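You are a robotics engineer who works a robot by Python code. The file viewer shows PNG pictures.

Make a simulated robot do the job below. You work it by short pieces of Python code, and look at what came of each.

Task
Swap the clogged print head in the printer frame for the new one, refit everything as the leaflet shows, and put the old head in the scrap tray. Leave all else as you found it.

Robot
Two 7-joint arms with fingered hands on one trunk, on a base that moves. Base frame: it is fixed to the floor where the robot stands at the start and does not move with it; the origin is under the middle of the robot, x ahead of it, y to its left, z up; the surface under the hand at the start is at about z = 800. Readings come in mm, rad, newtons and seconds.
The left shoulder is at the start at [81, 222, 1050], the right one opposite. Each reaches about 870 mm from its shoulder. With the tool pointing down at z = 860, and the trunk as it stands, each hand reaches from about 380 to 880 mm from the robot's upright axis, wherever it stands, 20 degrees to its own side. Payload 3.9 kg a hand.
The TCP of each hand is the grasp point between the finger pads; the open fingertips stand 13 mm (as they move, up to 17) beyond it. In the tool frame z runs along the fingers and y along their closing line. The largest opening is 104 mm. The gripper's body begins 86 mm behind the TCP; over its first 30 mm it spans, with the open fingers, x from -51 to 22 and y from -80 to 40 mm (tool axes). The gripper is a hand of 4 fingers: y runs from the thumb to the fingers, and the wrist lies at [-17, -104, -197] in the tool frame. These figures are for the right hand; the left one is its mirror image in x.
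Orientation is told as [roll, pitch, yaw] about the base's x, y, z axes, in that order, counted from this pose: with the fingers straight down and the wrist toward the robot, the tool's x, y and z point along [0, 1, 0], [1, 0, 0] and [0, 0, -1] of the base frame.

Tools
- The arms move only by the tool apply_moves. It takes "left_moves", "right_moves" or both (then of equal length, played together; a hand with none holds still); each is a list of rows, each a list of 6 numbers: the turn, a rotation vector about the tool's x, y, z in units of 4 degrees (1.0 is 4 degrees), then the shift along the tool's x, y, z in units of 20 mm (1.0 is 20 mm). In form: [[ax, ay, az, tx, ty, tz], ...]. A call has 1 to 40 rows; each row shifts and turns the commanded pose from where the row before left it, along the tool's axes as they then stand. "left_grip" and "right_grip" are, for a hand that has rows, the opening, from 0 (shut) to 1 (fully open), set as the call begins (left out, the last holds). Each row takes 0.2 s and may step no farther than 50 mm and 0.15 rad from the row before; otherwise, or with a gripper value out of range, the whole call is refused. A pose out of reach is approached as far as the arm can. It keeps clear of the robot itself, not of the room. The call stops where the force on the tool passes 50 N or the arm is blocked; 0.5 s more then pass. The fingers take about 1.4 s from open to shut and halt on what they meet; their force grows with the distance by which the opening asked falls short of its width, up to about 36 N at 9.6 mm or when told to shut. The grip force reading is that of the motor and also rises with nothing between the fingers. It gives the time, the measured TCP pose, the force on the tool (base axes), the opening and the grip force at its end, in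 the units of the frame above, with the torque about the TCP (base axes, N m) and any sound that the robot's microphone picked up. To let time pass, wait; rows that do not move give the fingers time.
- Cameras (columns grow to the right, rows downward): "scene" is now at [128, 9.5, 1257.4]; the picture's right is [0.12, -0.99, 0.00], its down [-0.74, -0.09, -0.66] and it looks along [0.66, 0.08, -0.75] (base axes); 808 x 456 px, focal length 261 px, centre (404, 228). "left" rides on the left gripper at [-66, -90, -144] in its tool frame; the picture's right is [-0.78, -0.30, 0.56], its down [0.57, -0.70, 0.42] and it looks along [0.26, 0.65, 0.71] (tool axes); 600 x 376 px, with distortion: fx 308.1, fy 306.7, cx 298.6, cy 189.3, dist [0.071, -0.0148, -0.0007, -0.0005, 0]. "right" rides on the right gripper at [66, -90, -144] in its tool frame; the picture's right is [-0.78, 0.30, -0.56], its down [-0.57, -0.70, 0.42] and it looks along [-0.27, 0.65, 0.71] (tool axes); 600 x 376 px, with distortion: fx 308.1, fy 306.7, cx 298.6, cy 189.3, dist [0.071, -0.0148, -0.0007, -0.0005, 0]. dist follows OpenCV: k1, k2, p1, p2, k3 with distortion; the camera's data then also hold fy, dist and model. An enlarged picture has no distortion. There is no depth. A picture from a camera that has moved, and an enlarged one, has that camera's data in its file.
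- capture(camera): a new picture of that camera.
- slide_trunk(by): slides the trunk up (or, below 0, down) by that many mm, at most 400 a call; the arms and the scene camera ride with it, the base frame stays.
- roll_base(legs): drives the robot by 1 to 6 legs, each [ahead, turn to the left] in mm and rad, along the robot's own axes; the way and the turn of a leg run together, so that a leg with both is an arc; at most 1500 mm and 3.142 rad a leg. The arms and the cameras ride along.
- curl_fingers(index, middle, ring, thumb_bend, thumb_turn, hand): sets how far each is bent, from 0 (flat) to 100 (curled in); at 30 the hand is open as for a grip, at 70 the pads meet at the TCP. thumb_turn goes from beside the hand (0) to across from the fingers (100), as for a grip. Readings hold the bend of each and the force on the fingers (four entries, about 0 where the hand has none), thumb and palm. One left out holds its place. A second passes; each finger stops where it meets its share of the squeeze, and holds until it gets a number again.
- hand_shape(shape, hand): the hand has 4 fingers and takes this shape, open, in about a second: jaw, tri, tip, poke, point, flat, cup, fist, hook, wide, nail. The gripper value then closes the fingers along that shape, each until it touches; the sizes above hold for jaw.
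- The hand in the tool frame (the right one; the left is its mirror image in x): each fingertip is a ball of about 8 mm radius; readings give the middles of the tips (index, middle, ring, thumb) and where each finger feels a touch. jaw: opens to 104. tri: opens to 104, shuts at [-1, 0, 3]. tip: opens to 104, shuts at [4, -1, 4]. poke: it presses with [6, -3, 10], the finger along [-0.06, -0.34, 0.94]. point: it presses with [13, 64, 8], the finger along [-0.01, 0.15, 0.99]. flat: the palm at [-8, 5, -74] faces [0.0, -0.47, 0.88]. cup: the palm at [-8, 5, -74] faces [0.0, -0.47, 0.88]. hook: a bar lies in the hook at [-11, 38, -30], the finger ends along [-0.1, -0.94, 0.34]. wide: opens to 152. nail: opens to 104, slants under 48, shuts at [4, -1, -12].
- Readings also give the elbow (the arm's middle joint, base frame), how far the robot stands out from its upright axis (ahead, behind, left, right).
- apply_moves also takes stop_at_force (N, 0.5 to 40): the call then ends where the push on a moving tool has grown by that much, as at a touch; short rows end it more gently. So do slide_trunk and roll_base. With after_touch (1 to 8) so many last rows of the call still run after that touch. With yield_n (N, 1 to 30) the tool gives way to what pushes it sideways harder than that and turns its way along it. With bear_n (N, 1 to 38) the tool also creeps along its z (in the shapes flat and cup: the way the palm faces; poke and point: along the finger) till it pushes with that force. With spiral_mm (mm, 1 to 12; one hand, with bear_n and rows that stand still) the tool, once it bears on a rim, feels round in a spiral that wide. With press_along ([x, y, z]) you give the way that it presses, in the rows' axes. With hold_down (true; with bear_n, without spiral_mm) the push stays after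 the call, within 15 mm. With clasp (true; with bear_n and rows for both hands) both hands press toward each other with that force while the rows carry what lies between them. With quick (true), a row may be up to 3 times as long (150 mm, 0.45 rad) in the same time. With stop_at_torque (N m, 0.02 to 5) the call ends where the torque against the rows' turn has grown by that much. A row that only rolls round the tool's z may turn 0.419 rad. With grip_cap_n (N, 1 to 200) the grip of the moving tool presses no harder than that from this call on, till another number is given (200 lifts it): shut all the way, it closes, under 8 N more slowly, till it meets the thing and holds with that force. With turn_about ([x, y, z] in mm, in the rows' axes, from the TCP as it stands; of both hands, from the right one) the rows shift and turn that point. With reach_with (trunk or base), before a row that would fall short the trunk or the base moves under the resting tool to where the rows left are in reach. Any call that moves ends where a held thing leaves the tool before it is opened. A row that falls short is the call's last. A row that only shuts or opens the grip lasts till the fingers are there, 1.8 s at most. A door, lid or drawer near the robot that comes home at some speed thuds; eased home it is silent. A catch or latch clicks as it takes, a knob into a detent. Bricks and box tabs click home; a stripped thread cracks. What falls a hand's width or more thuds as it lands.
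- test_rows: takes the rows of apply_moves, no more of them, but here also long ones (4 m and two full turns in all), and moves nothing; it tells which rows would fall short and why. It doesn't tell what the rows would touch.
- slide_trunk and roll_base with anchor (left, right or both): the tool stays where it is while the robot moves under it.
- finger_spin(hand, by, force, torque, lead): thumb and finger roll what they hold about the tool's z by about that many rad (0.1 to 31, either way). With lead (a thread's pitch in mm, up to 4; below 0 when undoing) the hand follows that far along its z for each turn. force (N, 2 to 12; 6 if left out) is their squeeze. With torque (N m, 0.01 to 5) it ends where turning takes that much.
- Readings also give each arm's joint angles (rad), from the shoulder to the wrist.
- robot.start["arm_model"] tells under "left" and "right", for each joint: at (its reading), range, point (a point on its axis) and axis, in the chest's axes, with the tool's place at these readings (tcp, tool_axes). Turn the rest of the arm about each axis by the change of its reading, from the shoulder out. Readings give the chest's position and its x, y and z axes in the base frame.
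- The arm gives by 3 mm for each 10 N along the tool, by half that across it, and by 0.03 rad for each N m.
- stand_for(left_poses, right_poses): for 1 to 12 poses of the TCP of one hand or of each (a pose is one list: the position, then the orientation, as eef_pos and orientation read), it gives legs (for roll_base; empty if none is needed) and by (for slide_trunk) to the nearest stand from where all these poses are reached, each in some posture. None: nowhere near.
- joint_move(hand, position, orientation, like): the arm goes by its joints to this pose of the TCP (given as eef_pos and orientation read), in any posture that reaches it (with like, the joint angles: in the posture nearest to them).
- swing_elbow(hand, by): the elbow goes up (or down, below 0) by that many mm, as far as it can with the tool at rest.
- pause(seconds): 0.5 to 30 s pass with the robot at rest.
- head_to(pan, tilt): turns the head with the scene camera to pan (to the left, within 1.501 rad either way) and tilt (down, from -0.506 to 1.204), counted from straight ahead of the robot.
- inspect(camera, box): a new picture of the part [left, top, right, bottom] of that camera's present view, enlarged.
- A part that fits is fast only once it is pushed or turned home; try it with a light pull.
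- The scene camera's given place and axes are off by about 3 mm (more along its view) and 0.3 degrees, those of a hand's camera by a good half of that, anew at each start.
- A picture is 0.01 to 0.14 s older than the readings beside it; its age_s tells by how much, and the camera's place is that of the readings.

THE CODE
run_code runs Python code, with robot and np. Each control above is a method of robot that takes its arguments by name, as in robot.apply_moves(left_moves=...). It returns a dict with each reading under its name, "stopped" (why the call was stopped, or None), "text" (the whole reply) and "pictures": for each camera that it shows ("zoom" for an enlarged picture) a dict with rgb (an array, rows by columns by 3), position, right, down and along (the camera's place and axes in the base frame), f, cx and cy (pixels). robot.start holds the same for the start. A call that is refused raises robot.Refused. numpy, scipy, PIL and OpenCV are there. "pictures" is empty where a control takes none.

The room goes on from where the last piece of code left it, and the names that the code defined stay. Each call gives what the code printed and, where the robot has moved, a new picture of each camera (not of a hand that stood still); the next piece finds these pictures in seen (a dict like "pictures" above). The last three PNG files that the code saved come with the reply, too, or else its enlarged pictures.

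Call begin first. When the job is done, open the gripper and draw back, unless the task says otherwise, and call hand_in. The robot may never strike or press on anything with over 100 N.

Request:
begin()

```text
The code runs in /workdir/runs/start0.
time_s: 0.0
left_eef_pos: [499.2, 274.6, 992.4]
left_orientation: [-0.001, 0.0, -0.001]
left_force: [0.9, -0.1, 0.3]
left_wrist_torque: [-0.02, 0.03, -0.01]
left_finger_gap: 103.8
left_gripper_force: 0.0
left_shape: jaw
left_bend: [30.0, 30.0, 30.0, 30.0, 98.0]
left_finger forces: [0.0, 0.0, 0.0, 0.1, 0.0, 0.0]
left_fingertips: [[-11.8, 58.9, 3.4], [10.4, 59.9, 3.8], [35.2, 60.5, -0.4], [0.0, -59.8, 0.2]]
left_joint angles: [0.539, 0.846, 0.059, 2.332, 0.899, -2.007, 0.684]
left_elbow: [232.3, 423.6, 910.2]
right_eef_pos: [613.6, -72.9, 1005.9]
right_orientation: [0.001, 0.001, -0.001]
right_force: [0.2, 0.0, 0.3]
right_wrist_torque: [0.01, -0.01, -0.02]
right_finger_gap: 103.6
right_gripper_force: 0.0
right_shape: jaw
right_bend: [30.0, 30.0, 30.0, 30.0, 98.0]
right_finger forces: [0.0, 0.0, 0.0, 0.0, 0.0, 0.0]
right_fingertips: [[12.4, 59.1, 2.5], [-11.3, 59.6, 4.2], [-34.8, 59.1, -0.2], [0.2, -60.3, 1.5]]
right_joint angles: [1.037, 0.33, -0.384, 1.791, 0.424, -2.0, 0.745]
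right_elbow: [353.3, -253.6, 937.7]
trunk travel left (down, up): [-500.0, 440.0]
robot x, y, heading: [0.5, 3.0, -0.003]
stands out: [691.0, 235.0, 504.0, 321.0]
chest position: [2.0, 0.1, 1047.1]
chest axes: [[1.0, 0.0, -0.0002], [0.0, 1.0, -0.0001], [0.0002, 0.0001, 1.0]]
head pan, tilt: [0.12, 0.846]
at 0 s; pictures: scene, right, left
```

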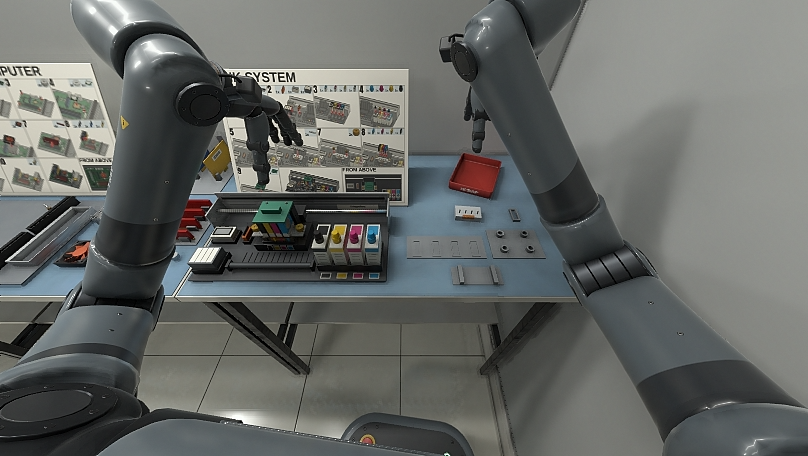

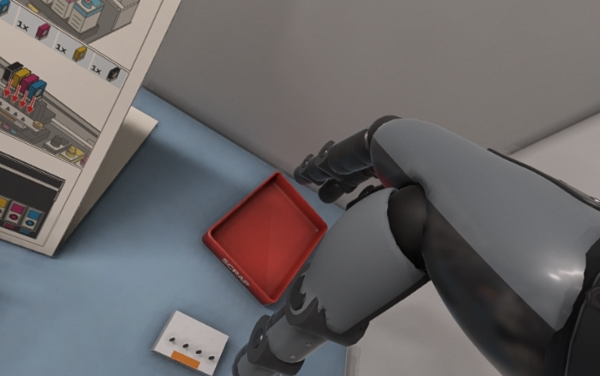

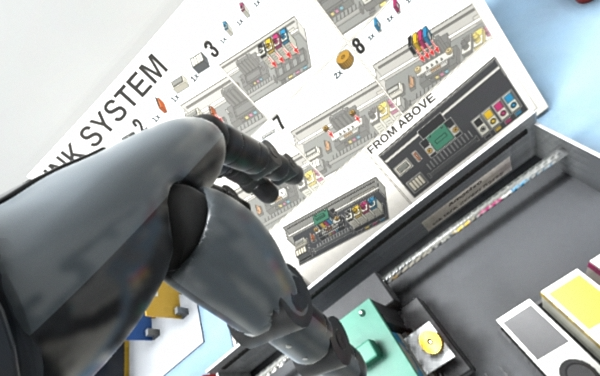

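```python
from PIL import Image
import os
def save(p,name,scale=1):
    im=Image.fromarray(np.asarray(p['rgb']).astype('uint8'))
    if scale!=1: im=im.resize((int(im.width*scale),int(im.height*scale)),Image.LANCZOS)
    im.save(name)
r=robot.inspect(camera='scene',box=[215,60,415,210]); save(r['pictures']['zoom'],'a.png'); print(r['text'])
r=robot.inspect(camera='scene',box=[180,180,400,300]); save(r['pictures']['zoom'],'b.png')
r=robot.inspect(camera='scene',box=[390,140,570,300]); save(r['pictures']['zoom'],'c.png')
print(robot.start.keys())
print(robot.start['arm_model'])
```

```text
3.04 times; it has an f, cx and cy of its own
dict_keys(['stopped', 'text', 'time_s', 'left_eef_pos', 'left_orientation', 'left_force', 'left_wrist_torque', 'left_finger_gap', 'left_gripper_force', 'left_shape', 'left_bend', 'left_finger forces', 'left_fingertips', 'left_joint angles', 'left_elbow', 'right_eef_pos', 'right_orientation', 'right_force', 'right_wrist_torque', 'right_finger_gap', 'right_gripper_force', 'right_shape', 'right_bend', 'right_finger forces', 'right_fingertips', 'right_joint angles', 'right_elbow', 'trunk travel left (down, up)', 'robot x, y, heading', 'stands out', 'chest position', 'chest axes', 'head pan, tilt', 'pictures', 'arm_model'])
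{'left': {'at': [0.53861, 0.84648, 0.05969, 2.33228, 0.89815, -2.00783, 0.6833], 'range': [[-1.15192, 2.96706], [-0.40143, 2.56563], [-2.56563, 2.56563], [0.03491, 2.51327], [-2.86234, 2.86234], [-2.00713, 2.00713], [-3.00197, 3.00197]], 'point': [[69.8, 153.4, 0.1], [80.3, 222.1, 2.9], [118.4, 284.0, -44.6], [232.2, 425.1, -139.5], [292.3, 375.8, -57.4], [394.3, 290.9, 142.3], [427.4, 290.9, 98.4]], 'axis': [[0.0001, -0.9553, -0.2956], [0.8583, -0.1516, 0.4902], [-0.4384, -0.7133, 0.5469], [0.3174, -0.6921, -0.6482], [-0.3062, 0.5721, -0.7608], [-0.5042, -0.7754, -0.3801], [-0.6019, -0.0001, 0.7985]], 'slides': [False, False, False, False, False, False, False], 'tcp': [498.8, 274.1, -54.2], 'tool_axes': [[0.0001, 1.0, 0.0001], [1.0, -0.0001, 0.0001], [0.0001, 0.0001, -1.0]]}, 'right': {'at': [1.03603, 0.32969, -0.38485, 1.79071, 0.42481, -2.00032, 0.74613], 'range': [[-1.15192, 2.96706], [-0.40143, 2.56563], [-2.56563, 2.56563], [0.03491, 2.51327], [-2.86234, 2.86234], [-2.00713, 2.00713], [-3.00197, 3.00197]], 'point': [[69.8, -153.6, 0.1], [87.5, -220.2, 9.7], [162.1, -235.7, -31.8], [350.6, -254.2, -109.2], [409.5, -188.3, -38.8], [508.4, -90.4, 156.5], [541.5, -90.4, 112.6]], 'axis': [[-0.0001, -0.9554, 0.2954], [-0.5095, -0.2542, -0.8221], [0.8601, -0.1788, -0.4778], [0.1676, -0.7856, 0.5956], [0.2826, 0.6171, 0.7344], [0.542, -0.7344, 0.4086], [0.6019, 0.0, -0.7986]], 'slides': [False, False, False, False, False, False, False], 'tcp': [612.8, -73.6, -40.0], 'tool_axes': [[0.0001, 1.0, 0.0], [1.0, -0.0001, 0.0001], [0.0001, 0.0, -1.0]]}}
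at 0 s; pictures: a.png, b.png, c.png
```

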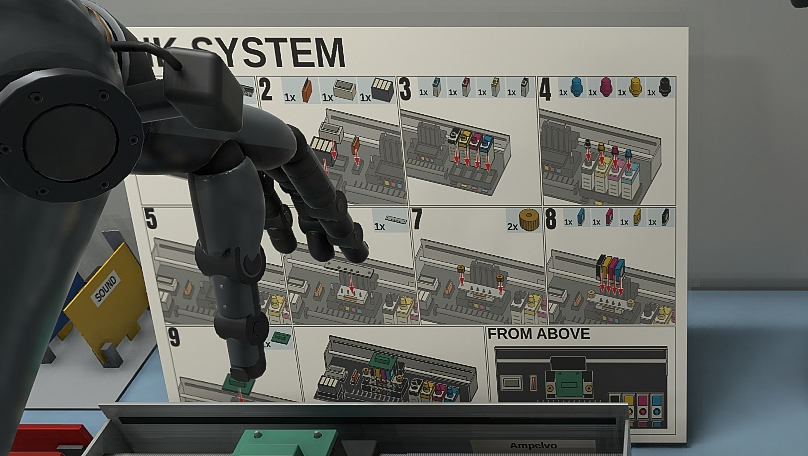

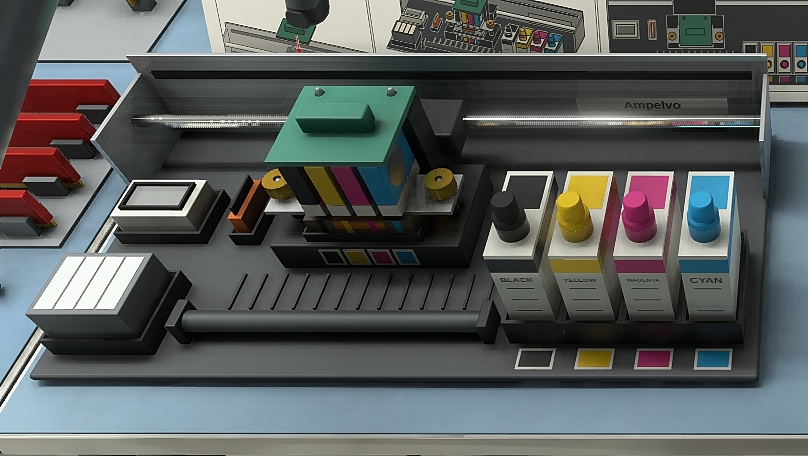

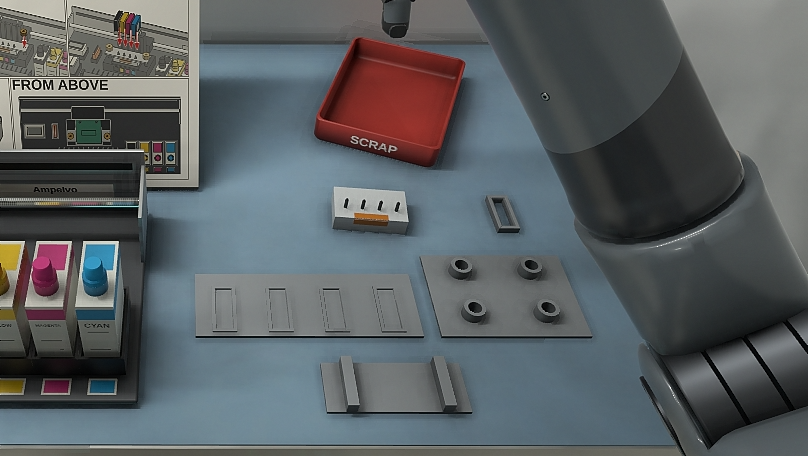

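```python
from scipy.spatial.transform import Rotation as Rot
import cv2, time
R0=np.array([[0,1,0],[1,0,0],[0,0,-1.]]).T
S={'last':robot.start}
def ori2R(o): return Rot.from_euler('xyz',o).as_matrix()@R0
def R2ori(R): return Rot.from_matrix(R@R0.T).as_euler('xyz')
def upd(r):
    if 'left_eef_pos' in r or 'right_eef_pos' in r:
        d=dict(S['last']); d.update(r); S['last']=d
    return r
def pose(h):
    r=S['last']; return np.array(r[h+'_eef_pos'],float), ori2R(r[h+'_orientation'])
def rows_to(p0,Ra,p1,Rb,step=30,astep=0.12,n=None):
    rv=Rot.from_matrix(Ra.T@Rb).as_rotvec()
    d=np.asarray(p1,float)-p0
    if n is None: n=max(1,int(np.ceil(np.linalg.norm(d)/step)),int(np.ceil(np.linalg.norm(rv)/astep)))
    rows=[];R=Ra.copy()
    for i in range(n):
        t=R.T@(d/n)
        rows.append(list(rv/n/np.radians(4))+list(t/20))
        R=R@Rot.from_rotvec(rv/n).as_matrix()
    return rows
def brief(r,h):
    print(h,'t',r.get('time_s'),'pos',r[h+'_eef_pos'],'ori',r[h+'_orientation'],'F',r[h+'_force'],'gap',r[h+'_finger_gap'],'gF',r[h+'_gripper_force'],'stop',r['stopped'])
p,R=pose('left')
r=upd(robot.apply_moves(left_moves=rows_to(p,R,p+[-30,170,40],R)))
print(r['text'])
r=robot.inspect(camera='scene',box=[215,60,415,210]); save(r['pictures']['zoom'],'a.png')
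```

```text
time_s: 1.7
left_eef_pos: [468.6, 442.7, 1033.3]
left_orientation: [-0.003, 0.0, -0.003]
left_force: [-0.1, 0.3, -1.0]
left_wrist_torque: [-0.03, -0.03, 0.03]
left_finger_gap: 103.8
left_gripper_force: 0.0
left_shape: jaw
left_bend: [30.0, 30.0, 30.0, 30.0, 98.0]
left_finger forces: [0.0, 0.0, 0.1, 0.0, 0.1, 0.0]
left_fingertips: [[-11.8, 58.9, 3.4], [10.4, 59.9, 3.8], [35.2, 60.5, -0.4], [0.0, -59.8, 0.2]]
left_joint angles: [0.138, 1.262, 0.576, 2.1, 1.339, -1.745, 0.38]
left_elbow: [115.2, 503.7, 979.4]
right_eef_pos: [613.8, -72.6, 1005.7]
right_orientation: [0.001, 0.001, -0.001]
right_force: [0.3, 0.6, -0.2]
right_wrist_torque: [0.02, -0.01, 0.01]
right_finger_gap: 103.6
right_gripper_force: 0.0
right_shape: jaw
right_bend: [30.0, 30.0, 30.0, 30.0, 98.0]
right_finger forces: [0.0, 0.0, 0.0, 0.0, 0.0, 0.0]
right_fingertips: [[12.4, 59.1, 2.5], [-11.3, 59.6, 4.2], [-34.8, 59.1, -0.2], [0.2, -60.3, 1.5]]
right_joint angles: [1.037, 0.33, -0.384, 1.789, 0.426, -2.0, 0.745]
right_elbow: [353.3, -253.6, 937.7]
left joints allow a turn about the tool's z of: [1.745, -1.222]
trunk travel left (down, up): [-500.0, 440.0]
robot x, y, heading: [0.5, 3.0, -0.003]
stands out: [691.0, 235.0, 574.0, 320.0]
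chest position: [2.1, 0.2, 1046.7]
chest axes: [[1.0, 0.0, -0.0003], [0.0, 1.0, -0.0002], [0.0003, 0.0002, 1.0]]
head pan, tilt: [0.12, 0.846]
at 2 s; pictures: scene, left, a.png
```

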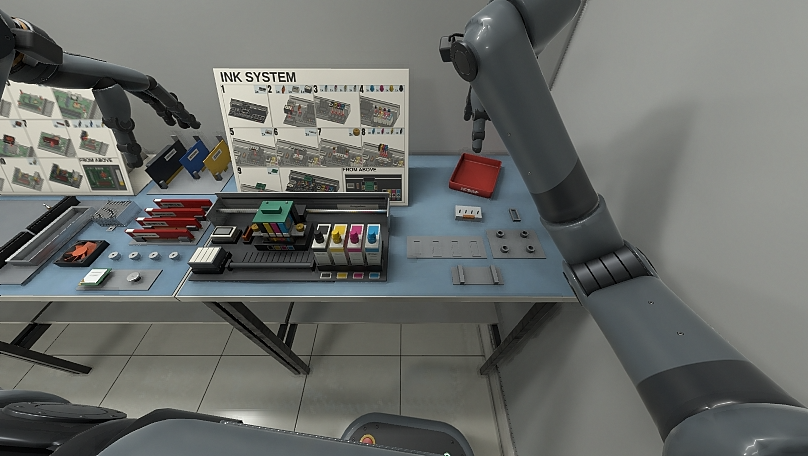

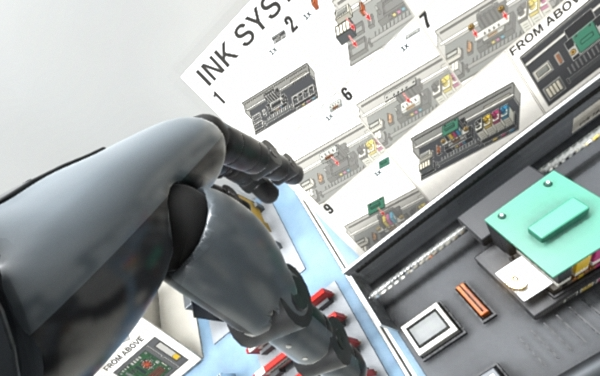

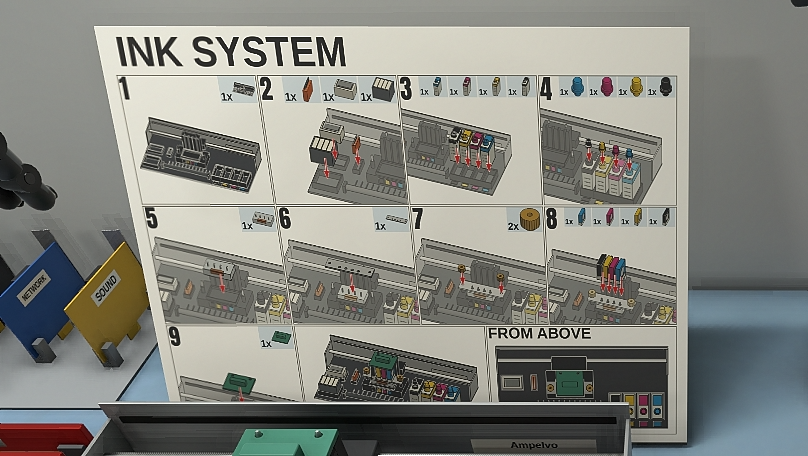

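```python
def zoom(cam,box,name,scale=1.5):
    r=robot.inspect(camera=cam,box=[int(b) for b in box]); p=r['pictures']['zoom']; save(p,name,scale); return p
zoom('scene',[228,122,318,172],'a.png',1.6)
zoom('scene',[315,122,408,172],'b.png',1.6)
zoom('scene',[230,160,408,210],'c.png',1.8)
```

```text
at 2 s; pictures: a.png, b.png, c.png
```

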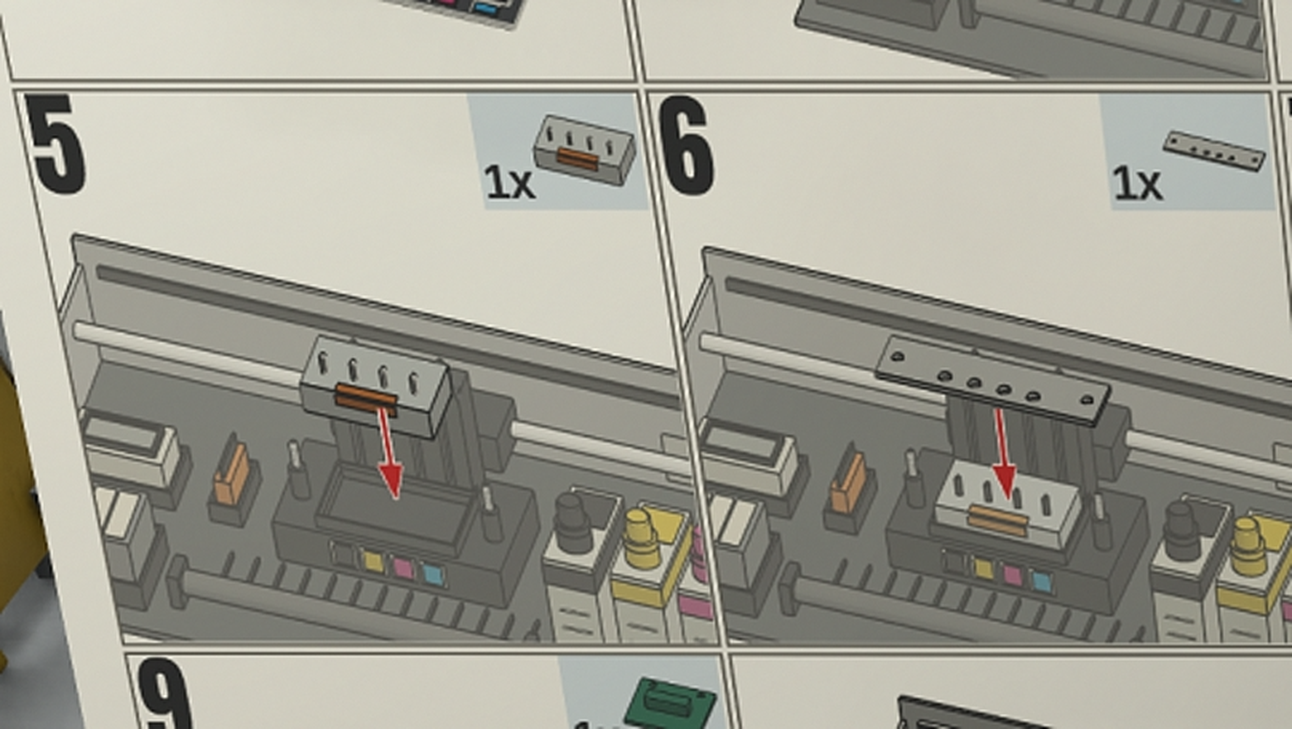

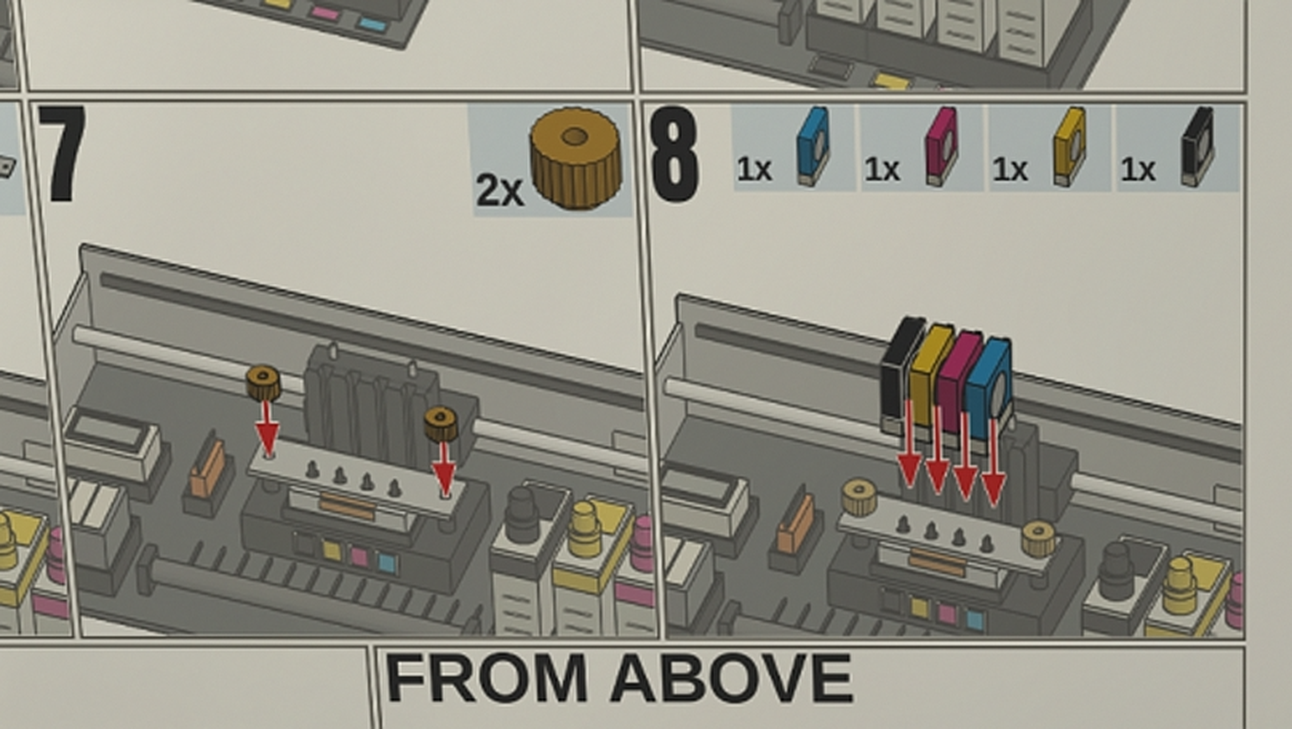

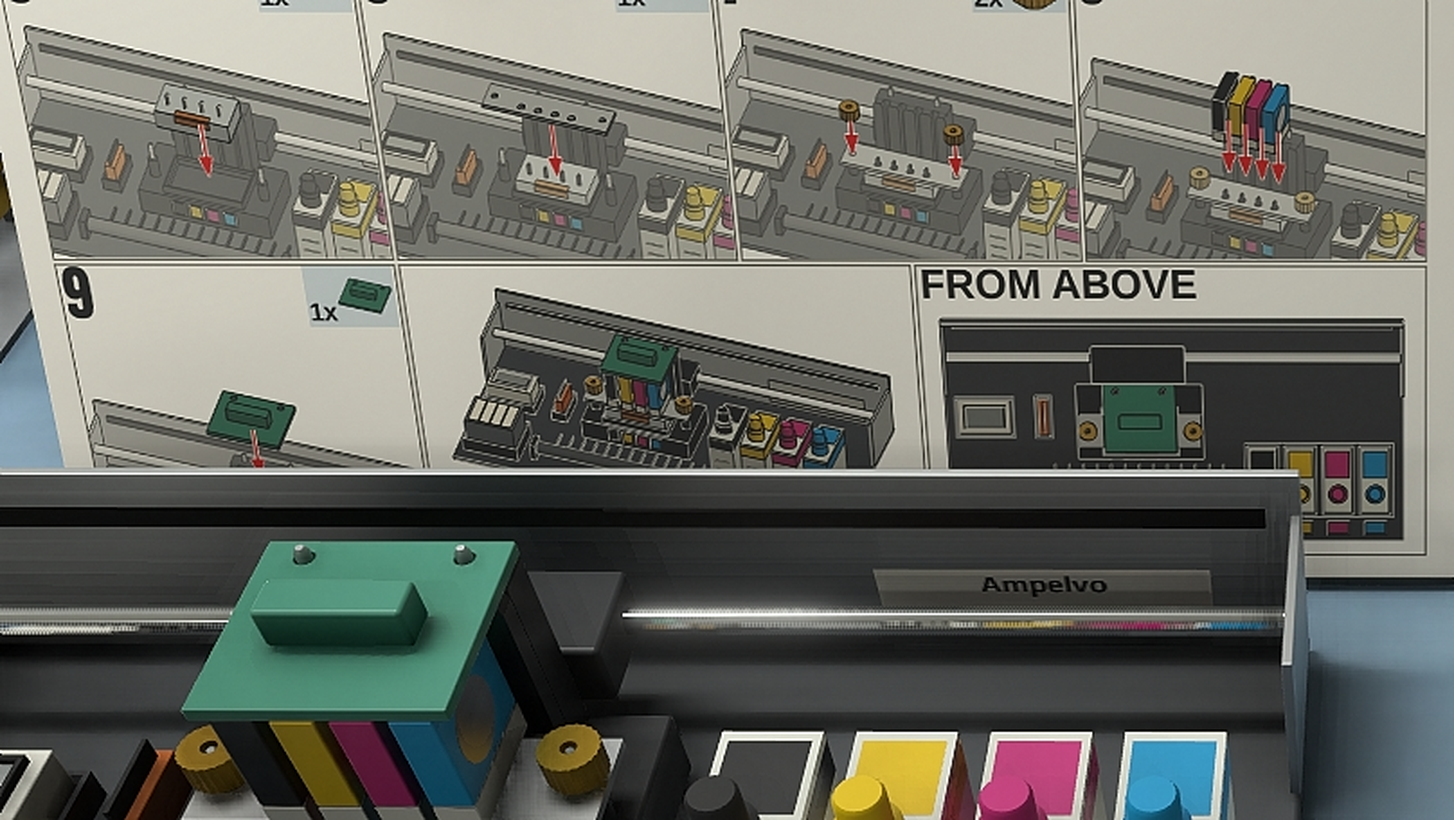

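```python
Z0=zoom('scene',[235,192,325,262],'a.png',1.8)
Z1=zoom('scene',[440,195,550,265],'b.png',1.6)
Z2=zoom('scene',[400,225,520,295],'c.png',1.6)
for z in (Z0,Z1,Z2): print({k:(np.round(v,4) if k!='rgb' else v.shape) for k,v in z.items() if k not in('model',)})
print({k:v for k,v in seen['left'].items() if k!='rgb'})
```

```text
{'position': array([ 128.1,    9.6, 1257. ]), 'right': array([ 1.198e-01, -9.928e-01,  1.000e-04]), 'down': array([-0.7442, -0.0899, -0.6619]), 'along': array([ 0.6571,  0.0792, -0.7496]), 'f': np.float64(1700.3), 'cx': np.float64(1211.8), 'cy': np.float64(234.5), 'age_s': np.float64(0.133), 'rgb': (456, 808, 3)}
{'position': array([ 128.1,    9.6, 1257. ]), 'right': array([ 1.198e-01, -9.928e-01,  1.000e-04]), 'down': array([-0.7442, -0.0899, -0.6619]), 'along': array([ 0.6571,  0.0792, -0.7496]), 'f': np.float64(1700.3), 'cx': np.float64(-188.8), 'cy': np.float64(215.0), 'age_s': np.float64(0.133), 'rgb': (456, 808, 3)}
{'position': array([ 128.1,    9.6, 1257. ]), 'right': array([ 1.198e-01, -9.928e-01,  1.000e-04]), 'down': array([-0.7442, -0.0899, -0.6619]), 'along': array([ 0.6571,  0.0792, -0.7496]), 'f': np.float64(1700.3), 'cx': np.float64(39.2), 'cy': np.float64(19.5), 'age_s': np.float64(0.133), 'rgb': (456, 808, 3)}
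{'position': array([ 377.9,  377.5, 1177.7]), 'right': array([-0.2961, -0.7764, -0.5563]), 'down': array([-0.7004,  0.5724, -0.4263]), 'along': array([ 0.6495,  0.2634, -0.7133]), 'f': 308.1, 'cx': 298.6, 'cy': 189.3, 'fy': 306.7, 'dist': array([ 0.071 , -0.0148, -0.0007, -0.0005,  0.    ]), 'model': 'radial', 'age_s': 0.136}
at 2 s; pictures: a.png, b.png, c.png
```

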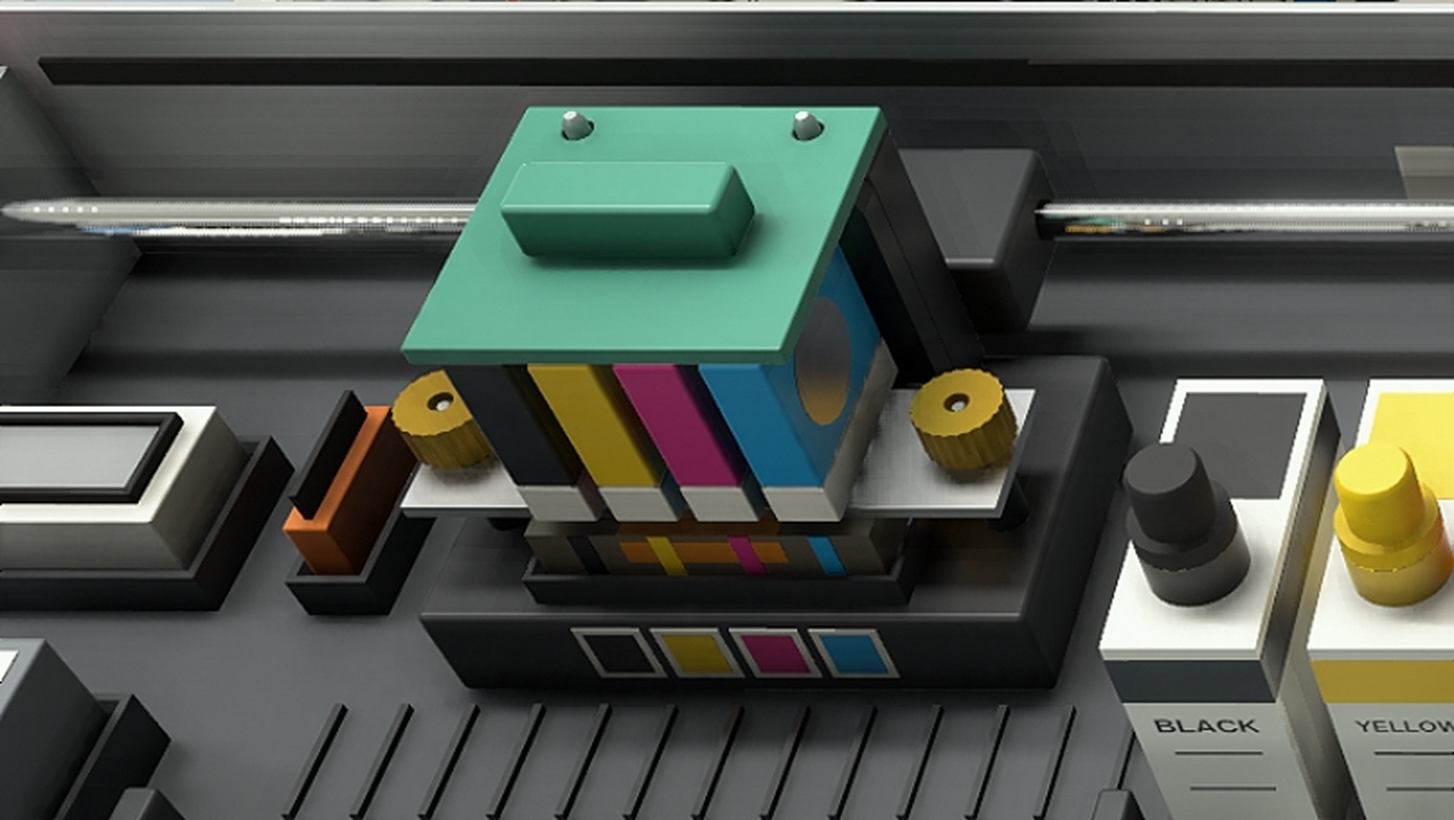

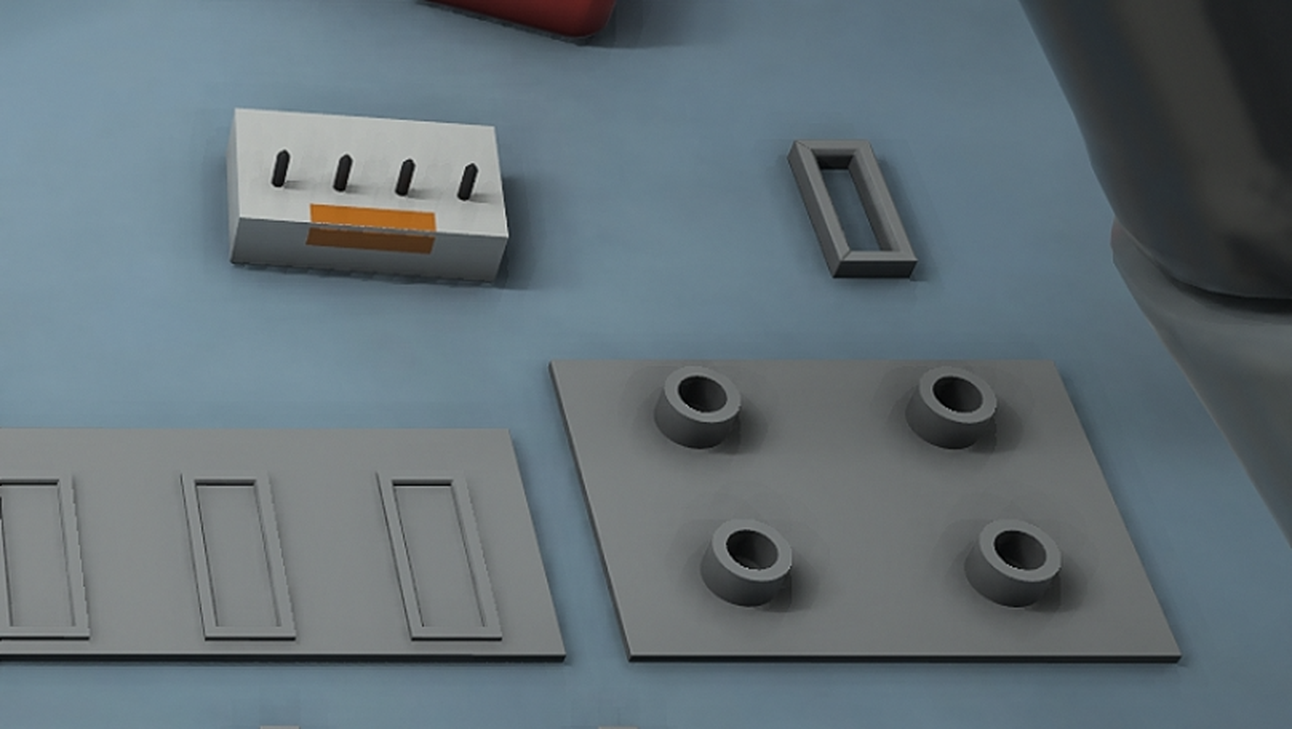

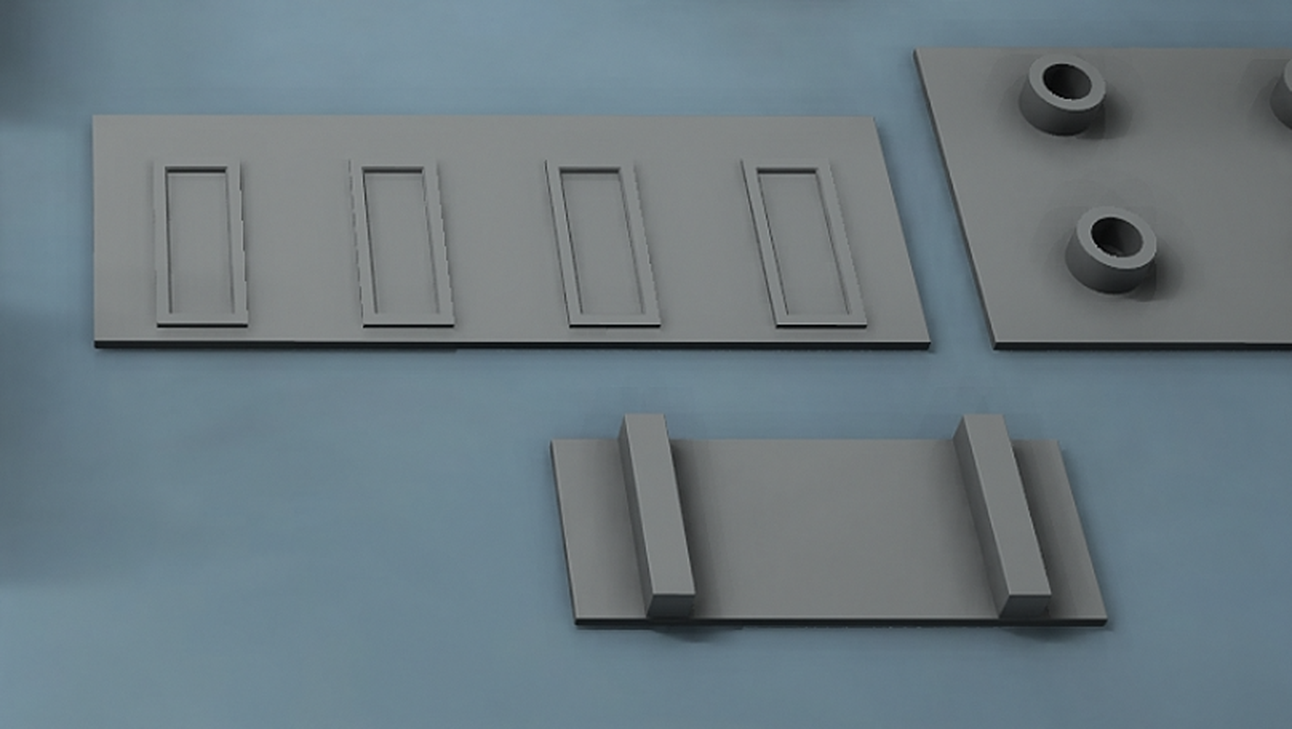

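```python
def ray(p,u,v):
    f=p['f']; fy=p.get('fy',f)
    if 'dist' in p and p['dist'] is not None and np.any(np.asarray(p['dist'])!=0):
        K=np.array([[f,0,p['cx']],[0,fy,p['cy']],[0,0,1.]])
        x,y=cv2.undistortPoints(np.array([[[u,v]]],float),K,np.asarray(p['dist'],float))[0,0]
    else: x=(u-p['cx'])/f; y=(v-p['cy'])/fy
    d=np.asarray(p['along'])+x*np.asarray(p['right'])+y*np.asarray(p['down'])
    return np.asarray(p['position'],float), d/np.linalg.norm(d)
def proj(p,X):
    X=np.atleast_2d(X).astype(float)-np.asarray(p['position'])
    x=X@np.asarray(p['right']);y=X@np.asarray(p['down']);z=X@np.asarray(p['along'])
    x=x/z;y=y/z
    f=p['f']; fy=p.get('fy',f)
    if 'dist' in p and p['dist'] is not None:
        k1,k2,p1,p2,k3=p['dist']; r2=x*x+y*y; s=1+k1*r2+k2*r2*r2+k3*r2**3
        x,y=x*s+2*p1*x*y+p2*(r2+2*x*x), y*s+p1*(r2+2*y*y)+2*p2*x*y
    return np.stack([p['cx']+f*x,p['cy']+fy*y],1)
def onz(p,u,v,z):
    o,d=ray(p,u,v); return o+d*(z-o[2])/d[2]
def tri(obs):
    A=np.zeros((3,3));b=np.zeros(3);rs=[]
    for p,u,v in obs:
        o,d=ray(p,u,v); M=np.eye(3)-np.outer(d,d); A+=M;b+=M@o; rs.append((o,M))
    X=np.linalg.solve(A,b); return X,[round(float(np.linalg.norm(M@(X-o))),2) for o,M in rs]
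np.set_printoptions(precision=2,suppress=True,linewidth=150)
ZL=zoom('left',[440,150,600,340],'a.png',2)
print(ZL['rgb'].shape, ZL['f'])
for z,pts in ((Z2,[(95,347),(930,348),(93,116),(874,118),(577,625),(1107,625),(996,348)]),(Z1,[(231,262),(497,281),(630,660),(1180,661)])):
    for u,v in pts: print(u,v,onz(z,u/1.6,v/1.6,800))
```

```text
(377, 600, 3) 622.4
95 347 [444.48  41.11 800.  ]
930 348 [ 464.57 -127.38  800.  ]
93 116 [505.    48.37 800.  ]
874 118 [ 524.85 -120.7   800.  ]
577 625 [392.53 -55.88 800.  ]
1107 625 [ 404.46 -154.75  800.  ]
996 348 [ 466.18 -140.69  800.  ]
231 262 [568.42 -60.95 800.  ]
497 281 [ 569.71 -121.31  800.  ]
630 660 [ 466.35 -140.47  800.  ]
1180 661 [ 479.5  -251.41  800.  ]
at 2 s; pictures: a.png
```

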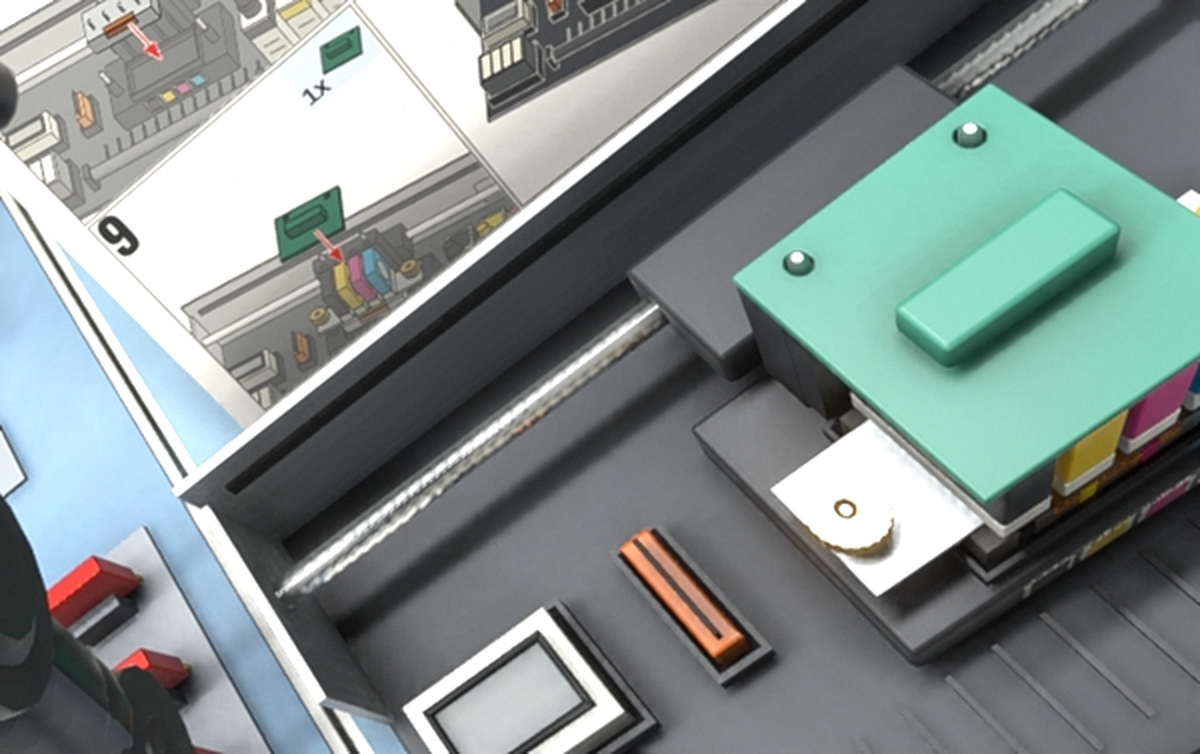

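```python
pairs={'cov BL':((528,107),(735,277)),'cov BR':((880,107),(990,85)),'cov FL':((402,349),(986,501)),
'pinL':((571,116),(797,257)),'pinR':((801,116),(969,129)),'nutL':((440,402),(846,509)),'plateFL':((401,507),(879,593)),
'carr FL top':((419,617),(912,655))}
for k,(a,b) in pairs.items():
    print(k,*tri([(Z0,a[0]/1.8,a[1]/1.8),(ZL,b[0]/2,b[1]/2)]))
```

```text
cov BL [483.39 340.94 895.5 ] [0.36, 0.36]
cov BR [490.95 280.68 895.13] [0.24, 0.24]
cov FL [426.79 334.35 895.03] [0.16, 0.16]
pinL [479.41 329.93 898.34] [0.43, 0.43]
pinR [483.98 290.63 898.56] [0.45, 0.45]
nutL [442.56 350.67 862.58] [0.2, 0.2]
plateFL [428.17 355.42 850.85] [0.36, 0.36]
carr FL top [418.71 356.58 831.22] [0.17, 0.17]
at 2 s; pictures: none, as the robot has not moved
```

```python
TH=0.119
Wm=Rot.from_euler('z',TH).as_matrix()
def toW(X): return np.asarray(X,float)@Wm
def fromW(X): return np.asarray(X,float)@Wm.T
for k,(a,b) in pairs.items():
    print(k,toW(tri([(Z0,a[0]/1.8,a[1]/1.8),(ZL,b[0]/2,b[1]/2)])[0]))
for sh in ('tip','nail','tri'):
    r=upd(robot.hand_shape(shape=sh,hand='left'))
    print(sh,r['left_fingertips'],r['left_bend'],r['left_finger_gap'])
    for g in (0.5,0.3,0.15,0.0):
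        r=upd(robot.apply_moves(left_moves=[[0]*6]*3,left_grip=g))
        print('  ',g,r['left_fingertips'],r['left_bend'],r['left_finger_gap'],r['left_gripper_force'])
        if g==0.3: zoom('scene',[20,30,230,190],sh+'.png',1)
    r=upd(robot.apply_moves(left_moves=[[0]*6]*3,left_grip=1))
```

```text
cov BL [520.45 281.14 895.5 ]
cov BR [520.8  220.41 895.13]
cov FL [463.46 281.32 895.03]
pinL [515.19 270.69 898.34]
pinR [515.06 231.12 898.56]
nutL [481.06 295.65 862.58]
plateFL [467.34 302.07 850.85]
carr FL top [458.09 304.35 831.22]
tip [[-12.3, 58.2, 2.9], [10.6, -3.5, -41.7], [30.2, -7.9, -49.2], [0.0, -59.8, 0.2]] [32.0, 90.0, 92.0, 30.0, 98.0] 98.1
   0.5 [[-10.4, 32.0, 4.7], [10.8, -2.8, -45.7], [30.2, -6.8, -53.9], [-0.4, -34.2, 3.1]] [51.0, 93.0, 95.0, 51.0, 100.0] 50.9 0.0
   0.3 [[-9.0, 21.8, 3.8], [10.8, -2.8, -45.7], [30.2, -6.8, -53.9], [-1.1, -24.9, 3.3]] [59.0, 93.0, 95.0, 59.0, 100.0] 31.3 0.1
   0.15 [[-7.4, 14.4, 3.8], [10.9, -4.0, -45.6], [30.2, -6.8, -53.9], [-0.4, -15.4, 1.3]] [64.0, 93.0, 95.0, 64.0, 100.0] 16.3 0.1
   0.0 [[-6.7, -11.7, -1.5], [10.6, -1.8, -49.9], [29.4, -6.4, -58.1], [5.0, 5.6, -2.8]] [75.0, 95.0, 98.0, 76.0, 100.0] 0.0 36.5
nail [[-11.7, 55.6, 4.9], [10.9, -3.6, -45.0], [30.2, -6.9, -54.0], [0.4, -59.7, 1.3]] [32.0, 93.0, 95.0, 35.0, 98.0] 95.5
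   0.5 [[-9.4, 33.0, -9.2], [11.6, -4.5, -46.0], [30.2, -6.9, -54.0], [0.5, -33.9, -11.3]] [57.0, 93.0, 95.0, 40.0, 100.0] 51.9 0.0
   0.3 [[-8.5, 22.5, -11.3], [11.6, -4.5, -46.0], [30.2, -6.9, -54.0], [0.1, -24.2, -13.5]] [70.0, 93.0, 95.0, 50.0, 100.0] 31.2 0.0
   0.15 [[-7.9, 14.1, -11.2], [11.1, -3.2, -45.2], [30.2, -6.9, -54.0], [-1.0, -16.8, -13.0]] [73.0, 93.0, 95.0, 50.0, 100.0] 15.9 0.0
   0.0 [[-7.2, -2.4, -15.1], [11.3, -2.6, -51.4], [30.1, -7.1, -59.0], [3.0, 0.6, -17.2]] [79.0, 96.0, 99.0, 92.0, 100.0] 0.0 36.5
tri [[-11.9, 56.9, 3.2], [11.1, 55.6, 4.3], [29.7, -6.8, -53.7], [0.5, -60.6, 1.2]] [31.0, 33.0, 95.0, 36.0, 98.0] 93.4
   0.5 [[-10.0, 33.6, 4.3], [11.1, 34.0, 3.9], [29.7, -6.8, -53.7], [0.8, -35.5, 3.4]] [50.0, 50.0, 95.0, 51.0, 100.0] 51.3 0.1
   0.3 [[-9.1, 24.1, 4.2], [10.8, 23.8, 4.4], [29.7, -6.8, -53.7], [0.7, -24.1, 1.9]] [58.0, 58.0, 95.0, 58.0, 100.0] 31.3 0.0
   0.15 [[-8.0, 15.6, 3.4], [11.2, 14.8, 3.8], [29.7, -6.8, -53.7], [0.2, -15.6, 2.8]] [64.0, 64.0, 95.0, 64.0, 100.0] 15.3 0.0
   0.0 [[-7.2, 3.9, 3.9], [11.2, -0.3, 2.7], [29.5, -6.9, -59.3], [0.7, -3.1, 0.1]] [71.0, 73.0, 99.0, 73.0, 100.0] 0.0 35.8
at 38 s; pictures: scene, left, tip.png, nail.png, tri.png
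```

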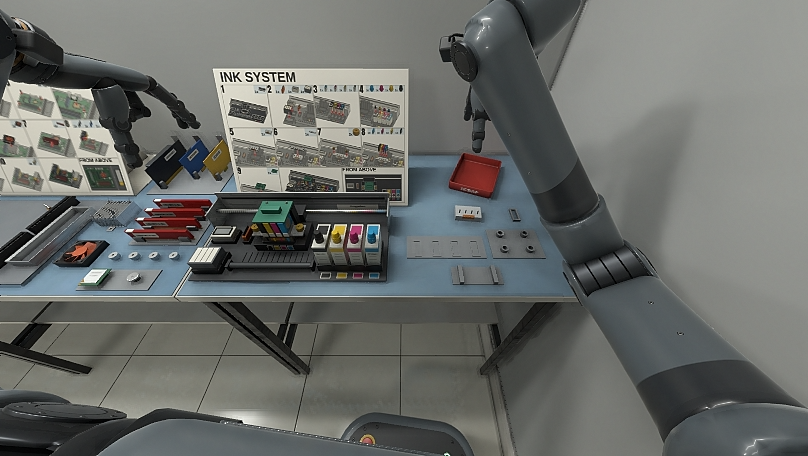

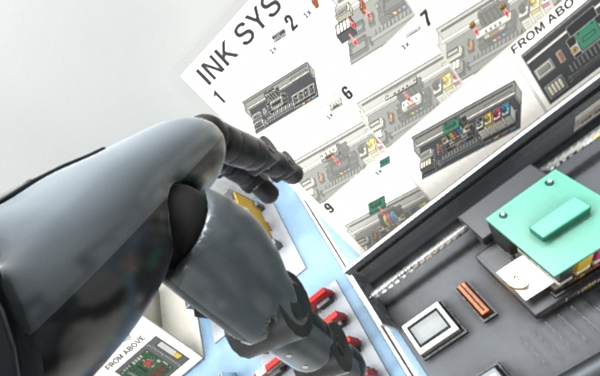

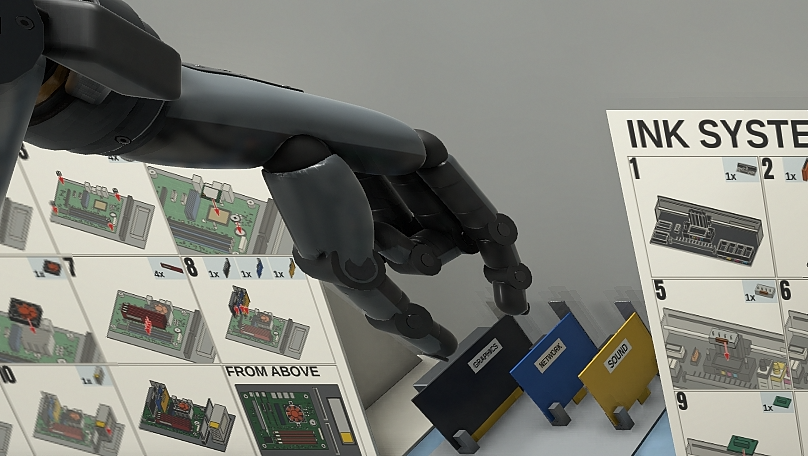

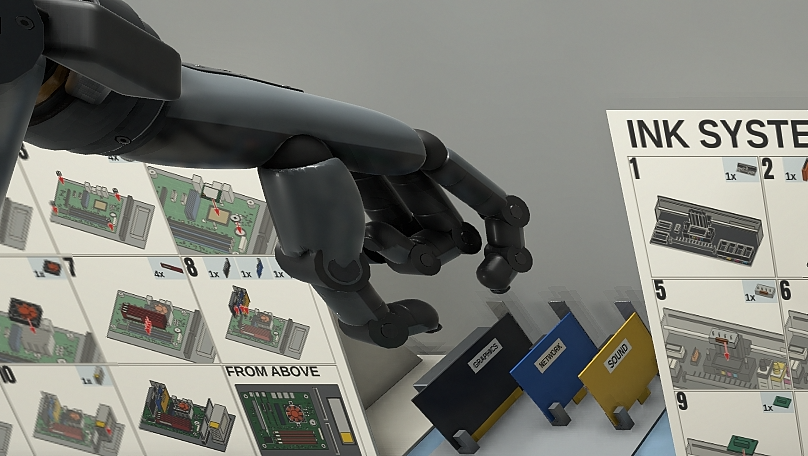

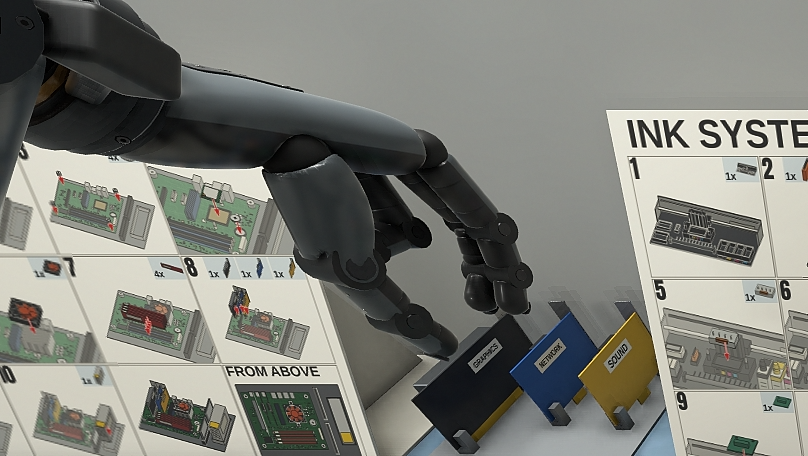

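```python
RW=ori2R([0,0,TH])
p,R=pose('left')
tg={'carr':(455,307,870),'d1':(475,25,840),'d4':(490,-105,840),'nut':(490,-170,820),'plate':(420,-100,815),'head':(585,-90,815),'scrap':(680,-130,840)}
for k,t in tg.items():
    rows=rows_to(p,R,np.array(t)+[0,0,100],RW,step=45)+rows_to(np.array(t)+[0,0,100.],RW,np.array(t),RW,step=45)
    r=robot.test_rows(left_moves=rows); print(k,r['text'])
print(robot.stand_for(left_poses=[list(t)+[0,0,TH] for t in tg.values()])['text'])
print(robot.stand_for(right_poses=[list(t)+[0,0,TH] for t in tg.values()])['text'])
```

```text
carr every row is in reach
left fingertips at the last pose, as now bent (base frame): [[515.0, 304.0, 868.0], [513.0, 326.0, 866.0], [445.0, 337.0, 924.0], [396.0, 301.0, 869.0]]
d1 every row is in reach
left fingertips at the last pose, as now bent (base frame): [[536.0, 22.0, 837.0], [533.0, 45.0, 835.0], [466.0, 55.0, 893.0], [416.0, 19.0, 838.0]]
d4 left hand would fall short: row 12, 13 (row 12: the arm would meet the other arm; short by 43.0 mm and 0.017 rad; the last pose is in reach with the trunk moved by 100.0 mm; with reach_with the robot looks for a place from which the rows are in reach)
left fingertips at the last pose, as now bent (base frame): [[551.0, -108.0, 838.0], [548.0, -86.0, 836.0], [480.0, -75.0, 894.0], [431.0, -111.0, 839.0]]
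nut left hand would fall short: row 11, 12, 13, 14 (row 11: the arm would meet the other arm; short by 15.0 mm and 0.0 rad; the last pose is in reach with the trunk moved by 150.0 mm; with reach_with the robot looks for a place from which the rows are in reach)
left fingertips at the last pose, as now bent (base frame): [[551.0, -174.0, 818.0], [548.0, -151.0, 816.0], [480.0, -140.0, 874.0], [431.0, -176.0, 819.0]]
plate left hand would fall short: row 10, 11, 12, 13, 14, 15, 16 (row 10: joint 1, 2 at its end (1 is at the shoulder); short by 19.0 mm and 0.0 rad; another posture of the arm reaches the last pose; with reach_with the robot looks for a place from which the rows are in reach)
left fingertips at the last pose, as now bent (base frame): [[481.0, -104.0, 813.0], [478.0, -81.0, 811.0], [410.0, -70.0, 869.0], [361.0, -106.0, 814.0]]
head left hand would fall short: row 11, 12, 13 (row 11: the arm would meet the other arm; short by 42.0 mm and 0.017 rad; another posture of the arm reaches the last pose; with reach_with the robot looks for a place from which the rows are in reach)
left fingertips at the last pose, as now bent (base frame): [[646.0, -93.0, 813.0], [643.0, -71.0, 811.0], [575.0, -60.0, 869.0], [526.0, -96.0, 814.0]]
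scrap left hand would fall short: row 10, 11, 12, 13, 14 (row 10: the arm would meet the other arm; short by 11.0 mm and 0.0 rad; the last pose is in reach with the trunk moved by 50.0 mm; with reach_with the robot looks for a place from which the rows are in reach)
left fingertips at the last pose, as now bent (base frame): [[741.0, -133.0, 837.0], [738.0, -110.0, 835.0], [670.0, -99.0, 893.0], [621.0, -135.0, 838.0]]
legs: [[0.0, -0.785], [106.1, 0.0], [0.0, 0.785]]
by: 100.0
legs: [[0.0, -1.571], [-75.0, 0.0], [0.0, 1.571]]
by: 0.0
at 41 s; pictures: scene
```

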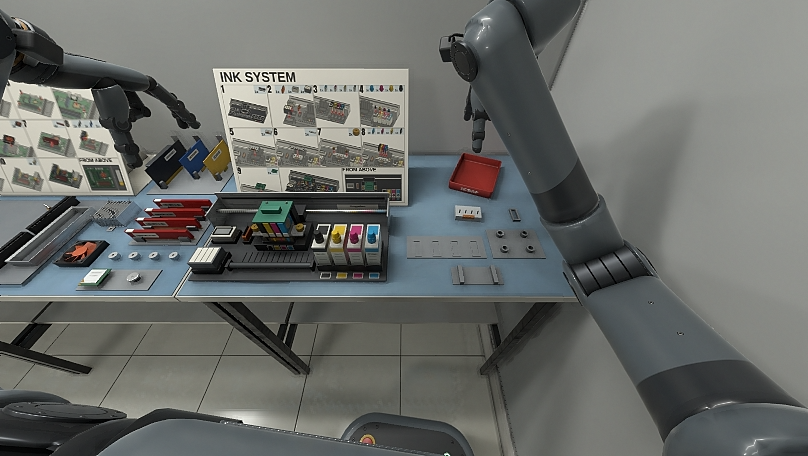

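```python
sc=seen['scene']
for n,(u,v,z) in {'wallfloor1':(492,350,0),'wallfloor2':(513,420,0),'tableFR':(578,298,800),'tableFL':(177,297,800),'tableBR':(507,155,800),'tableB':(420,155,800),'leaf BR':(409,206,800),'tray FL':(448,187,800),'tray FR':(491,198,800),'printerFR':(386,282,800),'printerFL':(188,281,800)}.items():
    X=onz(sc,u,v,z); print(n,X,toW(X))
save(seen['scene'],'a.png',2)
```

```text
wallfloor1 [ 543.09 -343.65    0.  ] [ 498.45 -405.7     0.  ]
wallfloor2 [ 290.38 -398.64    0.  ] [ 241.  -430.3    0. ]
tableFR [ 392.92 -289.6   800.  ] [ 355.76 -334.2   800.  ]
tableFL [304.12 463.66 800.  ] [357.01 424.28 800.  ]
tableBR [ 866.89 -223.26  800.  ] [ 834.25 -324.6   800.  ]
tableB [834.54  44.68 800.  ] [833.94 -54.71 800.  ]
leaf BR [603.72  54.13 800.  ] [605.87 -17.93 800.  ]
tray FL [690.24 -42.93 800.  ] [ 680.27 -124.57  800.  ]
tray FR [ 659.07 -154.31  800.  ] [ 636.09 -231.46  800.  ]
printerFR [383.15  76.04 800.  ] [389.47  30.02 800.  ]
printerFL [338.39 465.73 800.  ] [391.29 422.26 800.  ]
at 41 s; pictures: a.png
```

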